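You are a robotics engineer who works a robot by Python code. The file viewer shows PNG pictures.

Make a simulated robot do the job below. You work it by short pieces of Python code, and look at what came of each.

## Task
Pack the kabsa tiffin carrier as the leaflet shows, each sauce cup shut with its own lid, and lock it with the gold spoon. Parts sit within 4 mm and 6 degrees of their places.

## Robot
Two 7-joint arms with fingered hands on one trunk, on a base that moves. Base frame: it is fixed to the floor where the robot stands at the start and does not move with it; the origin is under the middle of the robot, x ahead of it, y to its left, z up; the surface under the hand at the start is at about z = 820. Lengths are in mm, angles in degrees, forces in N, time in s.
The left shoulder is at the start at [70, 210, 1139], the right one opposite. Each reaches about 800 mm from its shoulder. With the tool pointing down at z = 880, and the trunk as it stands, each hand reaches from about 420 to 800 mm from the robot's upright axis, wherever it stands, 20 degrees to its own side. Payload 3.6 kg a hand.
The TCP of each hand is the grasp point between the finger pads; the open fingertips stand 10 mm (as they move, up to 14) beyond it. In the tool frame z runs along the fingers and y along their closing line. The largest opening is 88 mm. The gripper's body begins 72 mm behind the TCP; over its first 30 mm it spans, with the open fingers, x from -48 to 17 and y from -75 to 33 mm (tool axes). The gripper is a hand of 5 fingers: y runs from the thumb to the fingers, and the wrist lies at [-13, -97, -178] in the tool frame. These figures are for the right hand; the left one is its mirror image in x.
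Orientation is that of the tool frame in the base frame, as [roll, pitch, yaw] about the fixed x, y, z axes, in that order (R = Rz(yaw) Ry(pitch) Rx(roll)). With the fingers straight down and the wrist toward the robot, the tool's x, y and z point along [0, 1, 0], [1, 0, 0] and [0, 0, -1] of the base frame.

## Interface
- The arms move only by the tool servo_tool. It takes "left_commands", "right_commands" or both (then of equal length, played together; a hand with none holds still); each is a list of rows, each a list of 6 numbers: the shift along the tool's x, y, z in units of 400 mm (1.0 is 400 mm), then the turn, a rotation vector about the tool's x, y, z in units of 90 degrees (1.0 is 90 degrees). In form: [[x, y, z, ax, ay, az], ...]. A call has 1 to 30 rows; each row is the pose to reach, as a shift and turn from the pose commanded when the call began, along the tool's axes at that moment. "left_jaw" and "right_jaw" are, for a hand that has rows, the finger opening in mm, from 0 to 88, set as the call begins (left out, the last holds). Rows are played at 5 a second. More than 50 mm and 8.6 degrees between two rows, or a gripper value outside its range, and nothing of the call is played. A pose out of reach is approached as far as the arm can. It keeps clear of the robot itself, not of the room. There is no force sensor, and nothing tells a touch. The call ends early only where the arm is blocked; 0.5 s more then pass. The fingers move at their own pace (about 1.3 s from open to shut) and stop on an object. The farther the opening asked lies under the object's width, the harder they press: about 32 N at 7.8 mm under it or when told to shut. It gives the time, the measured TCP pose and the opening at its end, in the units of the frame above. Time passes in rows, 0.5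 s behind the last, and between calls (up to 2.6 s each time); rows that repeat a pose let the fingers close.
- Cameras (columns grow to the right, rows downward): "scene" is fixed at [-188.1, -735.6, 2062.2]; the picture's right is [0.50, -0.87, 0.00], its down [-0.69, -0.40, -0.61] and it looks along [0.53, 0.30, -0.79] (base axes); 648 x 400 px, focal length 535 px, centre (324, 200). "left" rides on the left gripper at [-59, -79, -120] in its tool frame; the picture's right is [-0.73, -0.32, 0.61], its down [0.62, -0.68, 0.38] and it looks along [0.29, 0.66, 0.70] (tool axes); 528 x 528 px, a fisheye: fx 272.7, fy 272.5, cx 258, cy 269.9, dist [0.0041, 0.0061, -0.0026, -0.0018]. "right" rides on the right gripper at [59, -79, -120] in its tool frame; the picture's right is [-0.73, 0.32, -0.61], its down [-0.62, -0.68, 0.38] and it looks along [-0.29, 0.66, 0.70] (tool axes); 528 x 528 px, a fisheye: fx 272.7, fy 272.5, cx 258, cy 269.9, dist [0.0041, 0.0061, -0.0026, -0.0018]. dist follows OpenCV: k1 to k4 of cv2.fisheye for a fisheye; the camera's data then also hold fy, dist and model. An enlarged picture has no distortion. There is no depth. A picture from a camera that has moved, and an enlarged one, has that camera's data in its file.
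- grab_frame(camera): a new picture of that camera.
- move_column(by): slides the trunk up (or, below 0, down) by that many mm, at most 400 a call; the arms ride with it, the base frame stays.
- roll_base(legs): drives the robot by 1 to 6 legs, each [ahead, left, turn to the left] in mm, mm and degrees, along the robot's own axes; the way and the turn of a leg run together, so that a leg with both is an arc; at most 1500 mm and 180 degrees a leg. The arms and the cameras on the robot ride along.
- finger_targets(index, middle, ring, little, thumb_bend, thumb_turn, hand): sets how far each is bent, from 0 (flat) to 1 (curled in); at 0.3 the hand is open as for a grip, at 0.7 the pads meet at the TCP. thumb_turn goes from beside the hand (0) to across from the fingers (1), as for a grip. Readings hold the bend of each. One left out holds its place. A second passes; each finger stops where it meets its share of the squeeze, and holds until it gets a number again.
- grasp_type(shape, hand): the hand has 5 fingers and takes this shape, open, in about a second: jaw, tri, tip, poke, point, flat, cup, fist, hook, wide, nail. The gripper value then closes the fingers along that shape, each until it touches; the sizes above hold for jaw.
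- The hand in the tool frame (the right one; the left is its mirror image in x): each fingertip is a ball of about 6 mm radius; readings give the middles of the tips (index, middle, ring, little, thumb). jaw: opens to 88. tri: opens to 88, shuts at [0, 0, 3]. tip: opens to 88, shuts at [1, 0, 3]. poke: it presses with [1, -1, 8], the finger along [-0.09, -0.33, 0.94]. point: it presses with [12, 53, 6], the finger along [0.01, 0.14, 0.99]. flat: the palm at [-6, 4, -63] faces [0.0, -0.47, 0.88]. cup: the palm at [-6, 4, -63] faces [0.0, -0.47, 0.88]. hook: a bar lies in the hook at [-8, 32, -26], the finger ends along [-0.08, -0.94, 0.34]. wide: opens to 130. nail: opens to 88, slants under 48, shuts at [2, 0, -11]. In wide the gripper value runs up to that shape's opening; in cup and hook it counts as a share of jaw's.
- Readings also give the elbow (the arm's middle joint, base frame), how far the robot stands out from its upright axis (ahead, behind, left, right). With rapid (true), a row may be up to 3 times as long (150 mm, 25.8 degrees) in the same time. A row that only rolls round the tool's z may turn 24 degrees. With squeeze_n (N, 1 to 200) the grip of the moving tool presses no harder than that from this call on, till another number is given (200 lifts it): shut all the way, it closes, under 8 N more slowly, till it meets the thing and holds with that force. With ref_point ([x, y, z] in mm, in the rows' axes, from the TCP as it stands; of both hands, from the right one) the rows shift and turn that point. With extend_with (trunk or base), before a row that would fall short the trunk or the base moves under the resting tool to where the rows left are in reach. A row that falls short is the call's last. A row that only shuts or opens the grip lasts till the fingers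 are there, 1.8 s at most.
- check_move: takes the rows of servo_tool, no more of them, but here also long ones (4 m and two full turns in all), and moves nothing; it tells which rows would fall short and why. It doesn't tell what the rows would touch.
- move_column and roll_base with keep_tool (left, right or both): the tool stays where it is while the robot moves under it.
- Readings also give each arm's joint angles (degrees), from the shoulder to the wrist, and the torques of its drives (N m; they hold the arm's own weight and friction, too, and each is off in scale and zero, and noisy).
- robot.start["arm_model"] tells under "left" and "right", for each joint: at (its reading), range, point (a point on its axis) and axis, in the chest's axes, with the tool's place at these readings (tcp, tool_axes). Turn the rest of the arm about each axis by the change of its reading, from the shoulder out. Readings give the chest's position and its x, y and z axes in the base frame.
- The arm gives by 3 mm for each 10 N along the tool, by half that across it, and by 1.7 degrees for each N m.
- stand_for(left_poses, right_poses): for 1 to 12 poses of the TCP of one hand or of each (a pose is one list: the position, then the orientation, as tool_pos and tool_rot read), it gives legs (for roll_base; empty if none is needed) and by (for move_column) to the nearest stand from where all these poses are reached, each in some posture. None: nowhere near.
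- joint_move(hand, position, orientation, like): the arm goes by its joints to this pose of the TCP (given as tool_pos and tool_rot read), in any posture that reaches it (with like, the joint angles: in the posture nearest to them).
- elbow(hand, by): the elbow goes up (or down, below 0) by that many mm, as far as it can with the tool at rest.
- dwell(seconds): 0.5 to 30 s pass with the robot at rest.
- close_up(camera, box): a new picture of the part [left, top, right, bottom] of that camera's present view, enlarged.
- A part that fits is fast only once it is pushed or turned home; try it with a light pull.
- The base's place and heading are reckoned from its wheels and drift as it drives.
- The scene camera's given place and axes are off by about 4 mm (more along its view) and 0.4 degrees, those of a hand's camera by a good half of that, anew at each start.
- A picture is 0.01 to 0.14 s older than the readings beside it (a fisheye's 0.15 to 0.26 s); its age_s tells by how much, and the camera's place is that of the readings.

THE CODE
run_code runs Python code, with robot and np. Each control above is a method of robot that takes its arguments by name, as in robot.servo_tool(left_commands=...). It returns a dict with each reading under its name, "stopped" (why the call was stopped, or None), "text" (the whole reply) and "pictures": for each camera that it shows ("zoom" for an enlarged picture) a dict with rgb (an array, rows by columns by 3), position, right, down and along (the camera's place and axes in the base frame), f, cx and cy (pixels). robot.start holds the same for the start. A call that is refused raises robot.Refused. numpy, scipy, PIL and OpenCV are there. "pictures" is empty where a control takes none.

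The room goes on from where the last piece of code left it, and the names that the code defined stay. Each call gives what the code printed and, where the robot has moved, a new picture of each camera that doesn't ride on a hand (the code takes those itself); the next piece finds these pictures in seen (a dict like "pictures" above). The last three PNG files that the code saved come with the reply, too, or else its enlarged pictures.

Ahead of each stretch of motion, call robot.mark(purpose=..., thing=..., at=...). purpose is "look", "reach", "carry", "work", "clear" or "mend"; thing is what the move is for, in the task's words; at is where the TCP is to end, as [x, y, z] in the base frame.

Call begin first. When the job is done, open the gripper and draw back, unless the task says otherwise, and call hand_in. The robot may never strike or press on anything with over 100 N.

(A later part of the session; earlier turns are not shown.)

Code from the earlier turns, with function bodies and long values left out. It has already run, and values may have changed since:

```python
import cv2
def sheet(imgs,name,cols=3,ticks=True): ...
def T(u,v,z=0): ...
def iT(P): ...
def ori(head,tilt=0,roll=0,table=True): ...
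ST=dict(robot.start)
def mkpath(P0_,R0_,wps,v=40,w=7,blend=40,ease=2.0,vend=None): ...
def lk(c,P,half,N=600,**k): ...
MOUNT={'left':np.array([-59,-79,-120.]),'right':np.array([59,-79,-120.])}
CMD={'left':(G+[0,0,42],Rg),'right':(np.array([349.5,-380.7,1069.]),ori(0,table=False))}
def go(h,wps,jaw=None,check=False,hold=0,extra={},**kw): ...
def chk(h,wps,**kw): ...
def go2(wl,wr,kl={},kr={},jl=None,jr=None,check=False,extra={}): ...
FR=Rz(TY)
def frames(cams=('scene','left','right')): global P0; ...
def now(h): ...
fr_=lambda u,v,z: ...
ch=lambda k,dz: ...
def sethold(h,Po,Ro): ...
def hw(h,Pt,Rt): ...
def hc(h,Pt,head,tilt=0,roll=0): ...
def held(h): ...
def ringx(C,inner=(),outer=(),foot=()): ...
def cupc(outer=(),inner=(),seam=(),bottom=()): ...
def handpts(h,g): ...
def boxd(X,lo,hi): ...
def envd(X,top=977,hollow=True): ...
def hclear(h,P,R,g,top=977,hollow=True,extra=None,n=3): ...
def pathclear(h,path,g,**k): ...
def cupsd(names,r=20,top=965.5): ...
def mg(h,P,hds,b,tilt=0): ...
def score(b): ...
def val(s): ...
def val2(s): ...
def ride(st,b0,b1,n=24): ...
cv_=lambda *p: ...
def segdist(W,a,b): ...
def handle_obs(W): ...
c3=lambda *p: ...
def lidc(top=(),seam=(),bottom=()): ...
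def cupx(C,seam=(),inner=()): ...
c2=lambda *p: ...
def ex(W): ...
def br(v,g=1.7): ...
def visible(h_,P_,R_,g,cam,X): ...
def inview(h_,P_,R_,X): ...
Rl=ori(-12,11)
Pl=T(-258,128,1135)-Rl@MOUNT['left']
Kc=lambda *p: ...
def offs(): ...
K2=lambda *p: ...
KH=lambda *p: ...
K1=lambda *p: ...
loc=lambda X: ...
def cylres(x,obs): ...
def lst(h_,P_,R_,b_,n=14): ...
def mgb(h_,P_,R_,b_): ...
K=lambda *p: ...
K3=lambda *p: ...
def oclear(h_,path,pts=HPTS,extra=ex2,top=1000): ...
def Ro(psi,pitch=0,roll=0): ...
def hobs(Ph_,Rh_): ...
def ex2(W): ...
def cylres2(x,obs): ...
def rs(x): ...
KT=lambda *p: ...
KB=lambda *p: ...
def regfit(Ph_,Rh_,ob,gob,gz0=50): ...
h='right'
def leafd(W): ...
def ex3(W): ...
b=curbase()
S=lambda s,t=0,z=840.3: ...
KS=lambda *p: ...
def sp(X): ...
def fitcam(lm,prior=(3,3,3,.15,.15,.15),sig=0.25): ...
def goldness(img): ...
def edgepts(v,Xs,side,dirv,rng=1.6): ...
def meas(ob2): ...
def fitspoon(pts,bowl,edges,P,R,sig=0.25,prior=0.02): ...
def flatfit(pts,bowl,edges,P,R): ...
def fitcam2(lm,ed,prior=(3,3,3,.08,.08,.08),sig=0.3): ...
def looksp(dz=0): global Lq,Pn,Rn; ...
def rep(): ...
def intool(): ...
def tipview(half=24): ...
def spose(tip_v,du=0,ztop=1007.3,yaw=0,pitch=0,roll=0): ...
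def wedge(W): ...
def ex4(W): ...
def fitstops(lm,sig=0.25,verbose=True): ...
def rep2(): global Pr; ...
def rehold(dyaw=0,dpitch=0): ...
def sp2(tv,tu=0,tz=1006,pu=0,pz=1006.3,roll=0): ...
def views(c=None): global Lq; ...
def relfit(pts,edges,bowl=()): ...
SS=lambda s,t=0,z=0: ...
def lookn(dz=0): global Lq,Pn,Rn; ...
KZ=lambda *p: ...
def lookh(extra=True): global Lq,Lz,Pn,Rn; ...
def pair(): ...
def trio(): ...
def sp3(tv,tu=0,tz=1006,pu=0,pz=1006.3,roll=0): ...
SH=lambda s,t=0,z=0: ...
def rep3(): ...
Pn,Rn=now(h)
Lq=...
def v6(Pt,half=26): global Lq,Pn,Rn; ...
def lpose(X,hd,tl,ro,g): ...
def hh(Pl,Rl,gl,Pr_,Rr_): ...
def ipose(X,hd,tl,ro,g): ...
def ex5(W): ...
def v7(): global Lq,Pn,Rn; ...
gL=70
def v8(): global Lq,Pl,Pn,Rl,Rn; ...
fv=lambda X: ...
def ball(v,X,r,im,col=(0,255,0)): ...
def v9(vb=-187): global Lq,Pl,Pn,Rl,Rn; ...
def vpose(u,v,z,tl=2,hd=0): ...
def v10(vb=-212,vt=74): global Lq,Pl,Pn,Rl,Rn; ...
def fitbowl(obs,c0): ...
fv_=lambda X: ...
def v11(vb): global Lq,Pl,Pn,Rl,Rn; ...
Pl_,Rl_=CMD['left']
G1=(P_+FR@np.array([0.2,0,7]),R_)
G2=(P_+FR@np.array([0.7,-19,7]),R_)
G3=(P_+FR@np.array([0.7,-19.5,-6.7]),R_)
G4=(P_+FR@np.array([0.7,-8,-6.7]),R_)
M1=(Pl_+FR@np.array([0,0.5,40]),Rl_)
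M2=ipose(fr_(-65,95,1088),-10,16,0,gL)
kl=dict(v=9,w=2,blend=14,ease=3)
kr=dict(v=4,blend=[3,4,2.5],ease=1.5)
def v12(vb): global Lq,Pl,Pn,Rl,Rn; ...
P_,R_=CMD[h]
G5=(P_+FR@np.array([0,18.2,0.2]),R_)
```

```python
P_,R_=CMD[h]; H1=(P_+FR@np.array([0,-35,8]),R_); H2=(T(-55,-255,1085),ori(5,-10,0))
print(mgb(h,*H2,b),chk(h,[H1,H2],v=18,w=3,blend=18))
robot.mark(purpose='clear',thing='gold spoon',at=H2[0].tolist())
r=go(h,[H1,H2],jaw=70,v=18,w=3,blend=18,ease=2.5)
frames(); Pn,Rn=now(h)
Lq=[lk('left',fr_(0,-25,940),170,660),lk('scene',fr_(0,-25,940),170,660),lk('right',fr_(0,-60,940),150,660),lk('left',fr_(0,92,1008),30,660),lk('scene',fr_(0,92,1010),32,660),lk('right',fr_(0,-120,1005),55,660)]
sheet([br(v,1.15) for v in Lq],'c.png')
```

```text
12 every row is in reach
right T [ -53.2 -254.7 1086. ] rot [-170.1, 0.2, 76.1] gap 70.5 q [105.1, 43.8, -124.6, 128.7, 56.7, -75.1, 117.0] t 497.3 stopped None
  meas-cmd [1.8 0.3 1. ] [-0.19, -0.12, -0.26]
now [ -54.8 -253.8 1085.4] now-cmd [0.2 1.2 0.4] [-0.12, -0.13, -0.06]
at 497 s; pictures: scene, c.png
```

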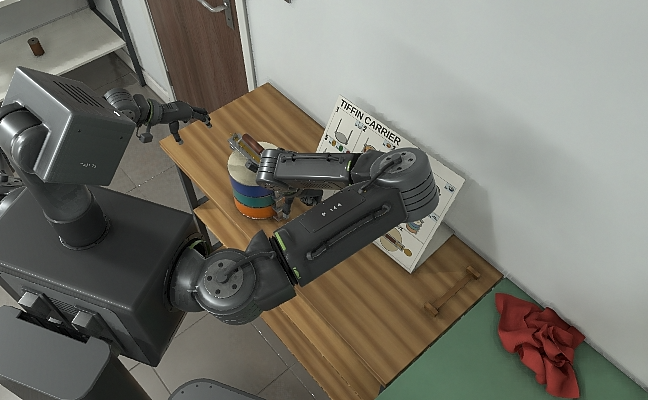

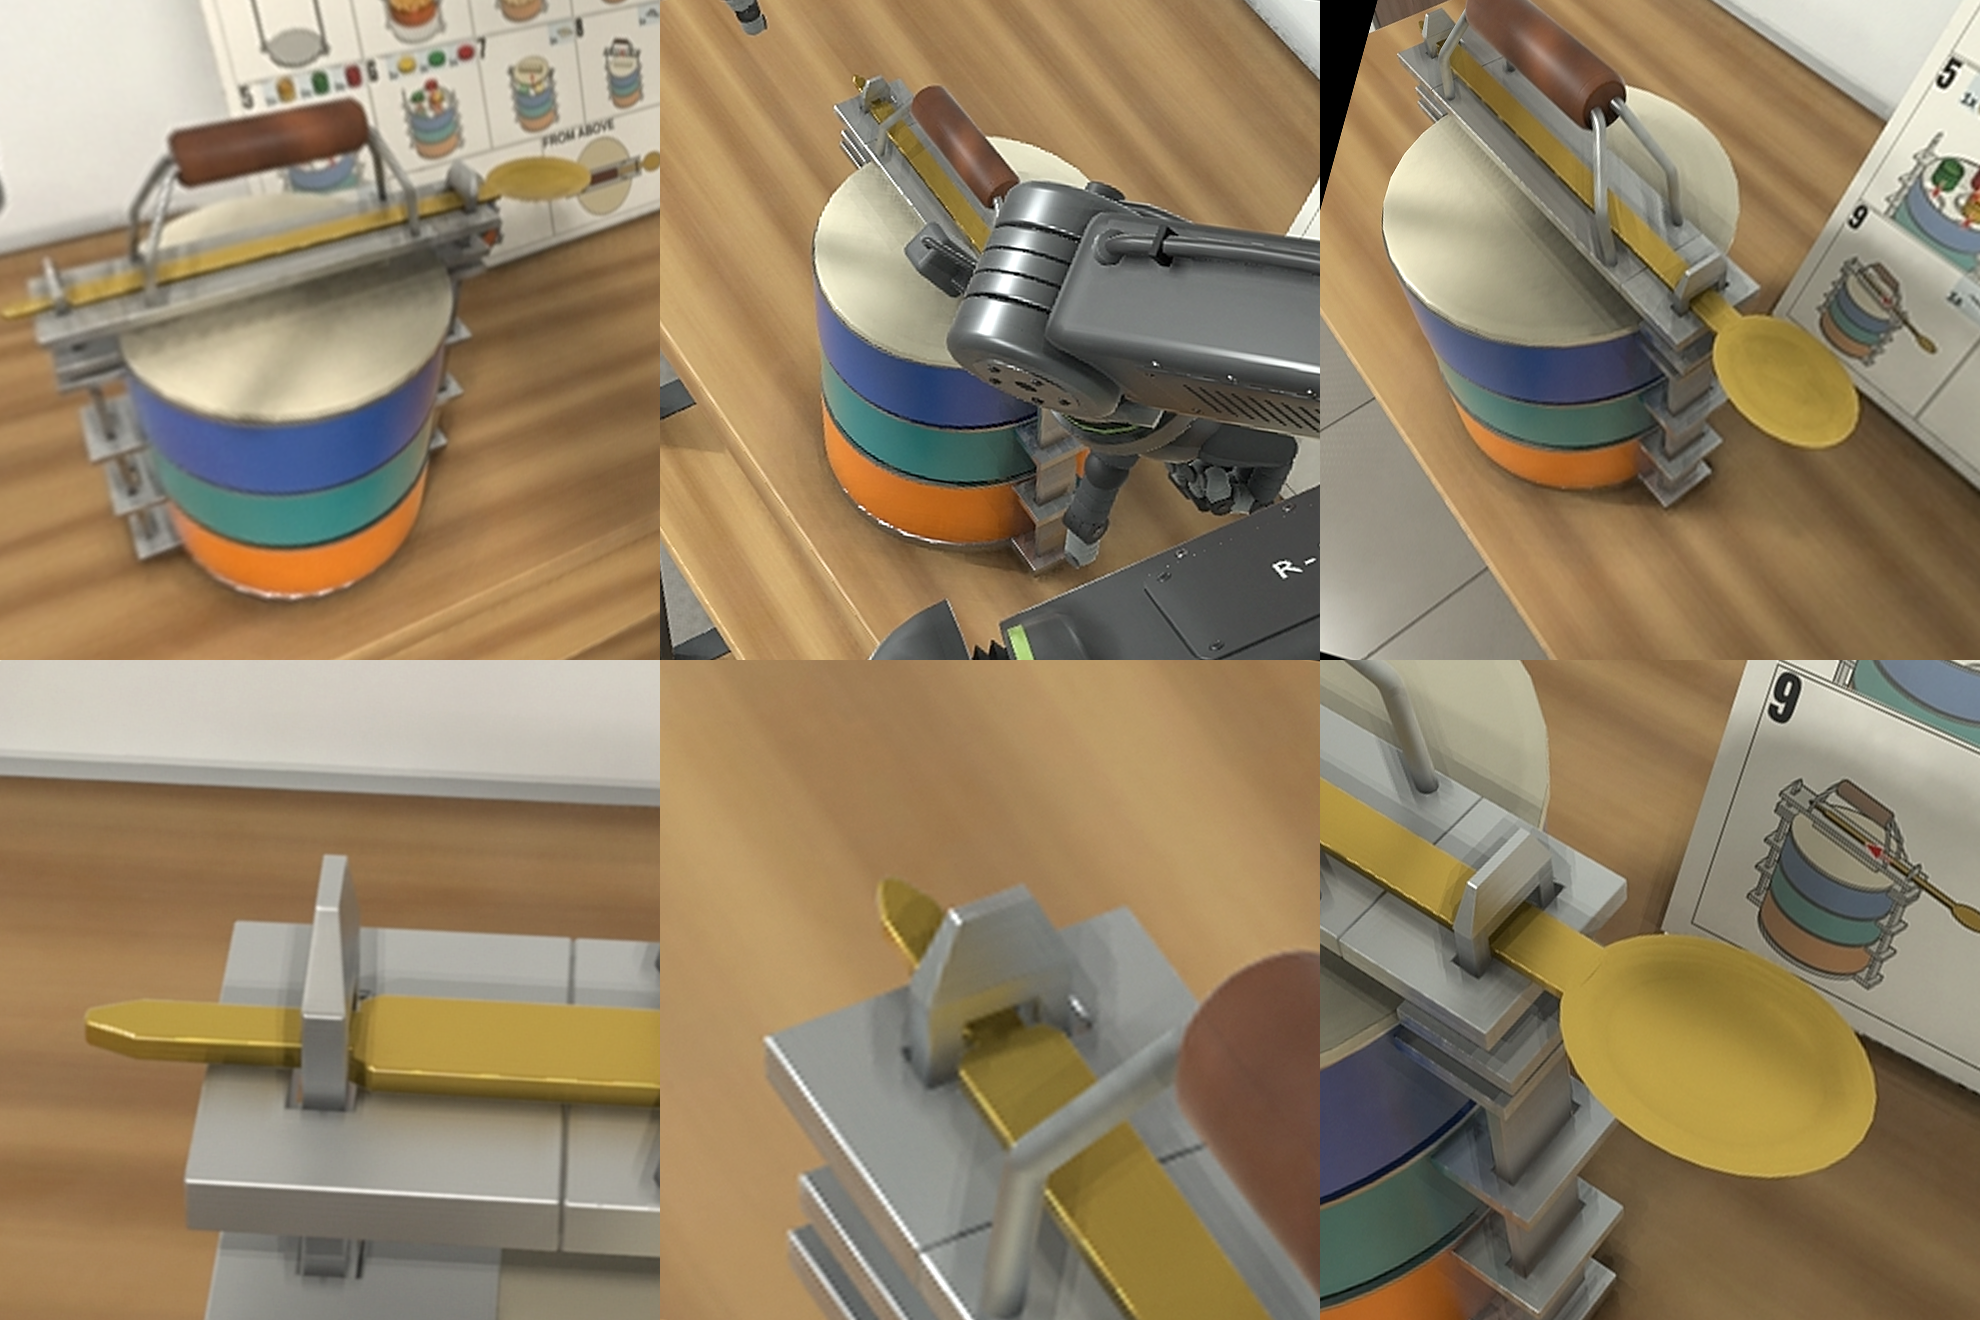

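```python
frames()
r1=robot.close_up(camera='scene',box=[360,205,440,270])['pictures']['zoom']['rgb']
r2=robot.close_up(camera='scene',box=[150,70,560,400])['pictures']['zoom']['rgb']
Lz=[lk('left',T(172,-395,885),75,900),lk('right',T(172,-395,885),75,900)]
import PIL.Image as I
a=np.hstack([br(v,1.1) if not isinstance(v,np.ndarray) else v for v in Lz]); I.fromarray(a).save('c.png')
I.fromarray(np.hstack([cv2.resize(r1,(980,796)),cv2.resize(r2,(989,796))])).save('d.png')
```

```text
at 497 s; pictures: c.png, d.png
```

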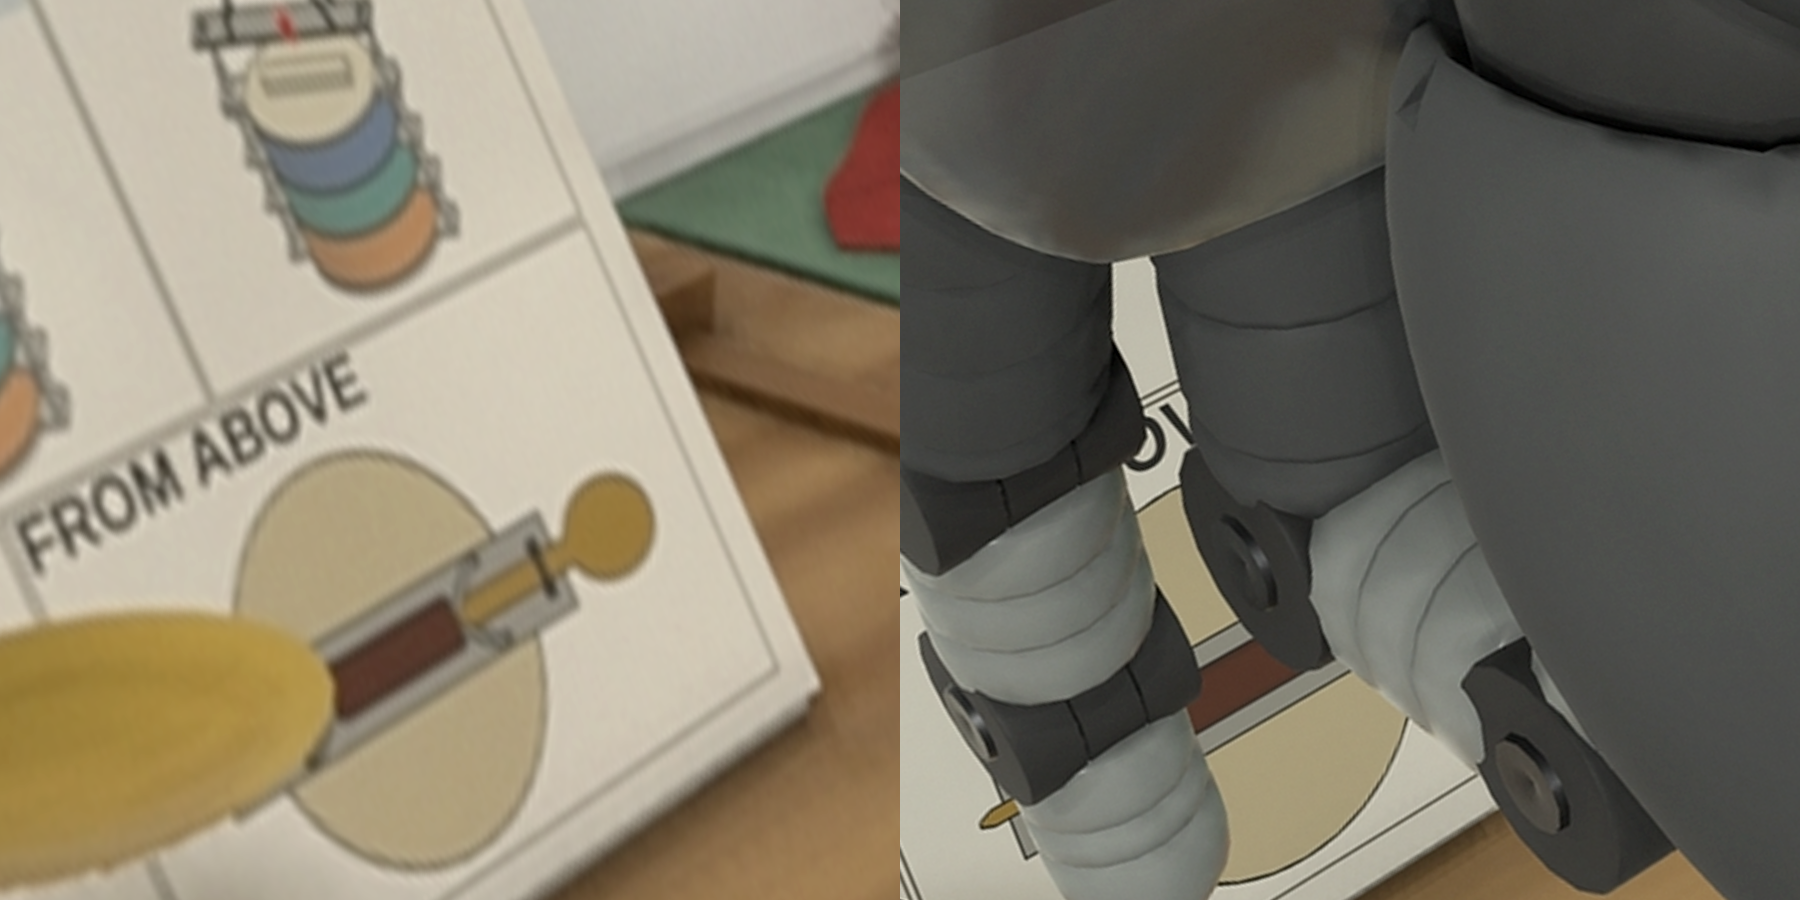

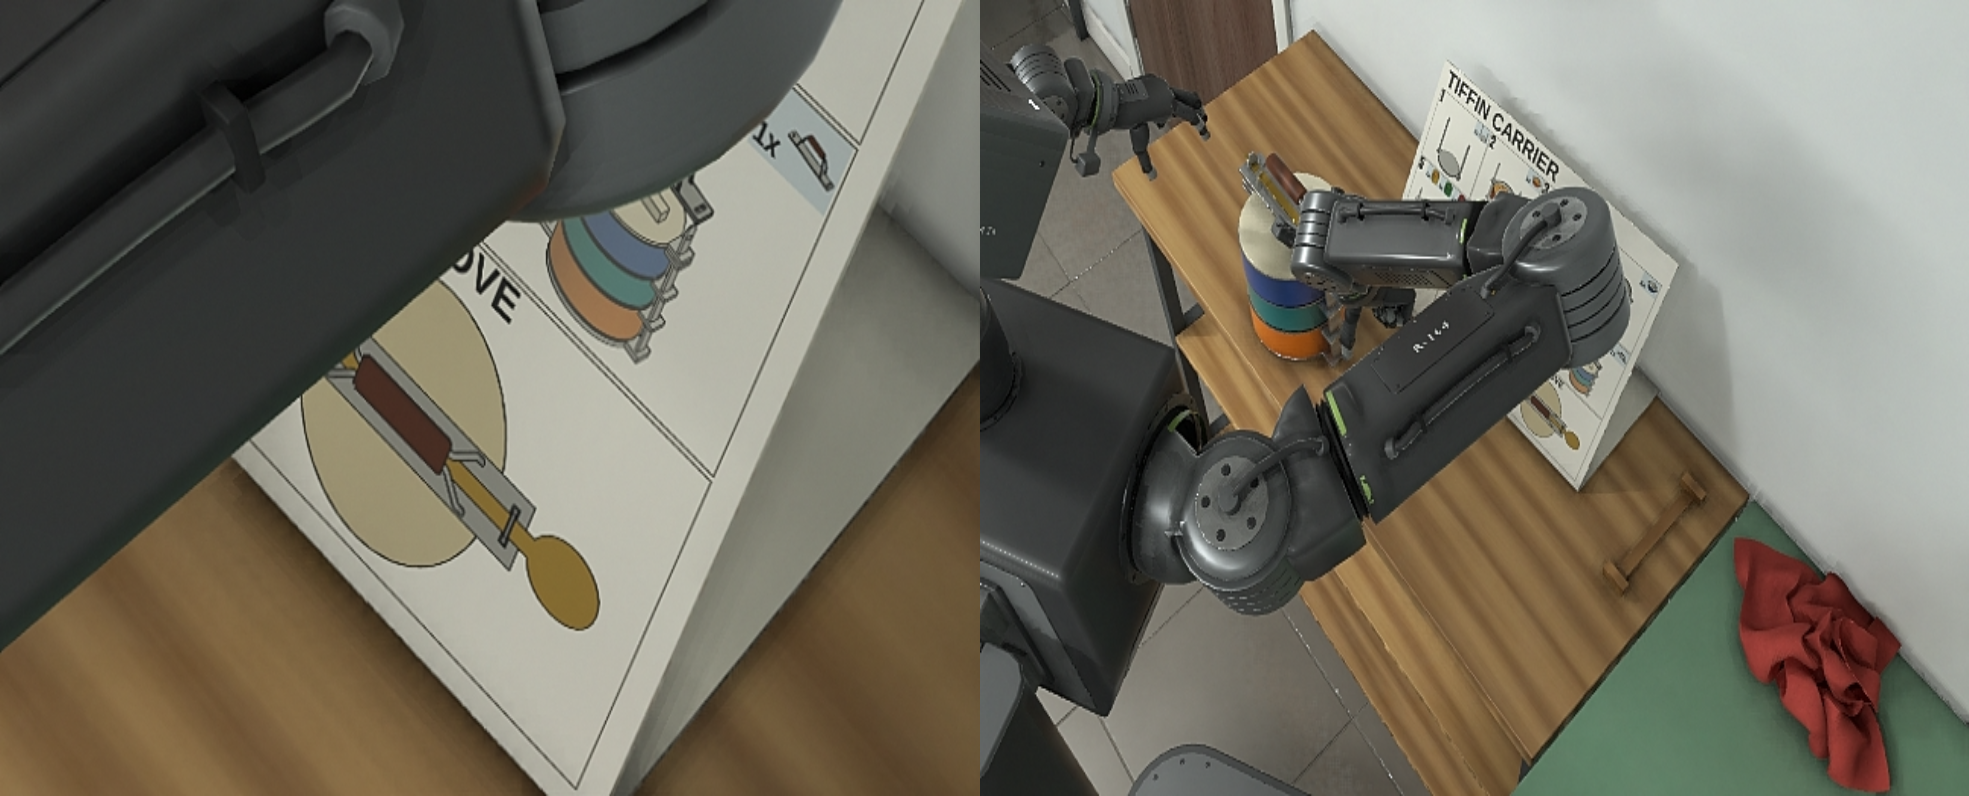

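Request:
hand_in()

```text
Handed in.
```

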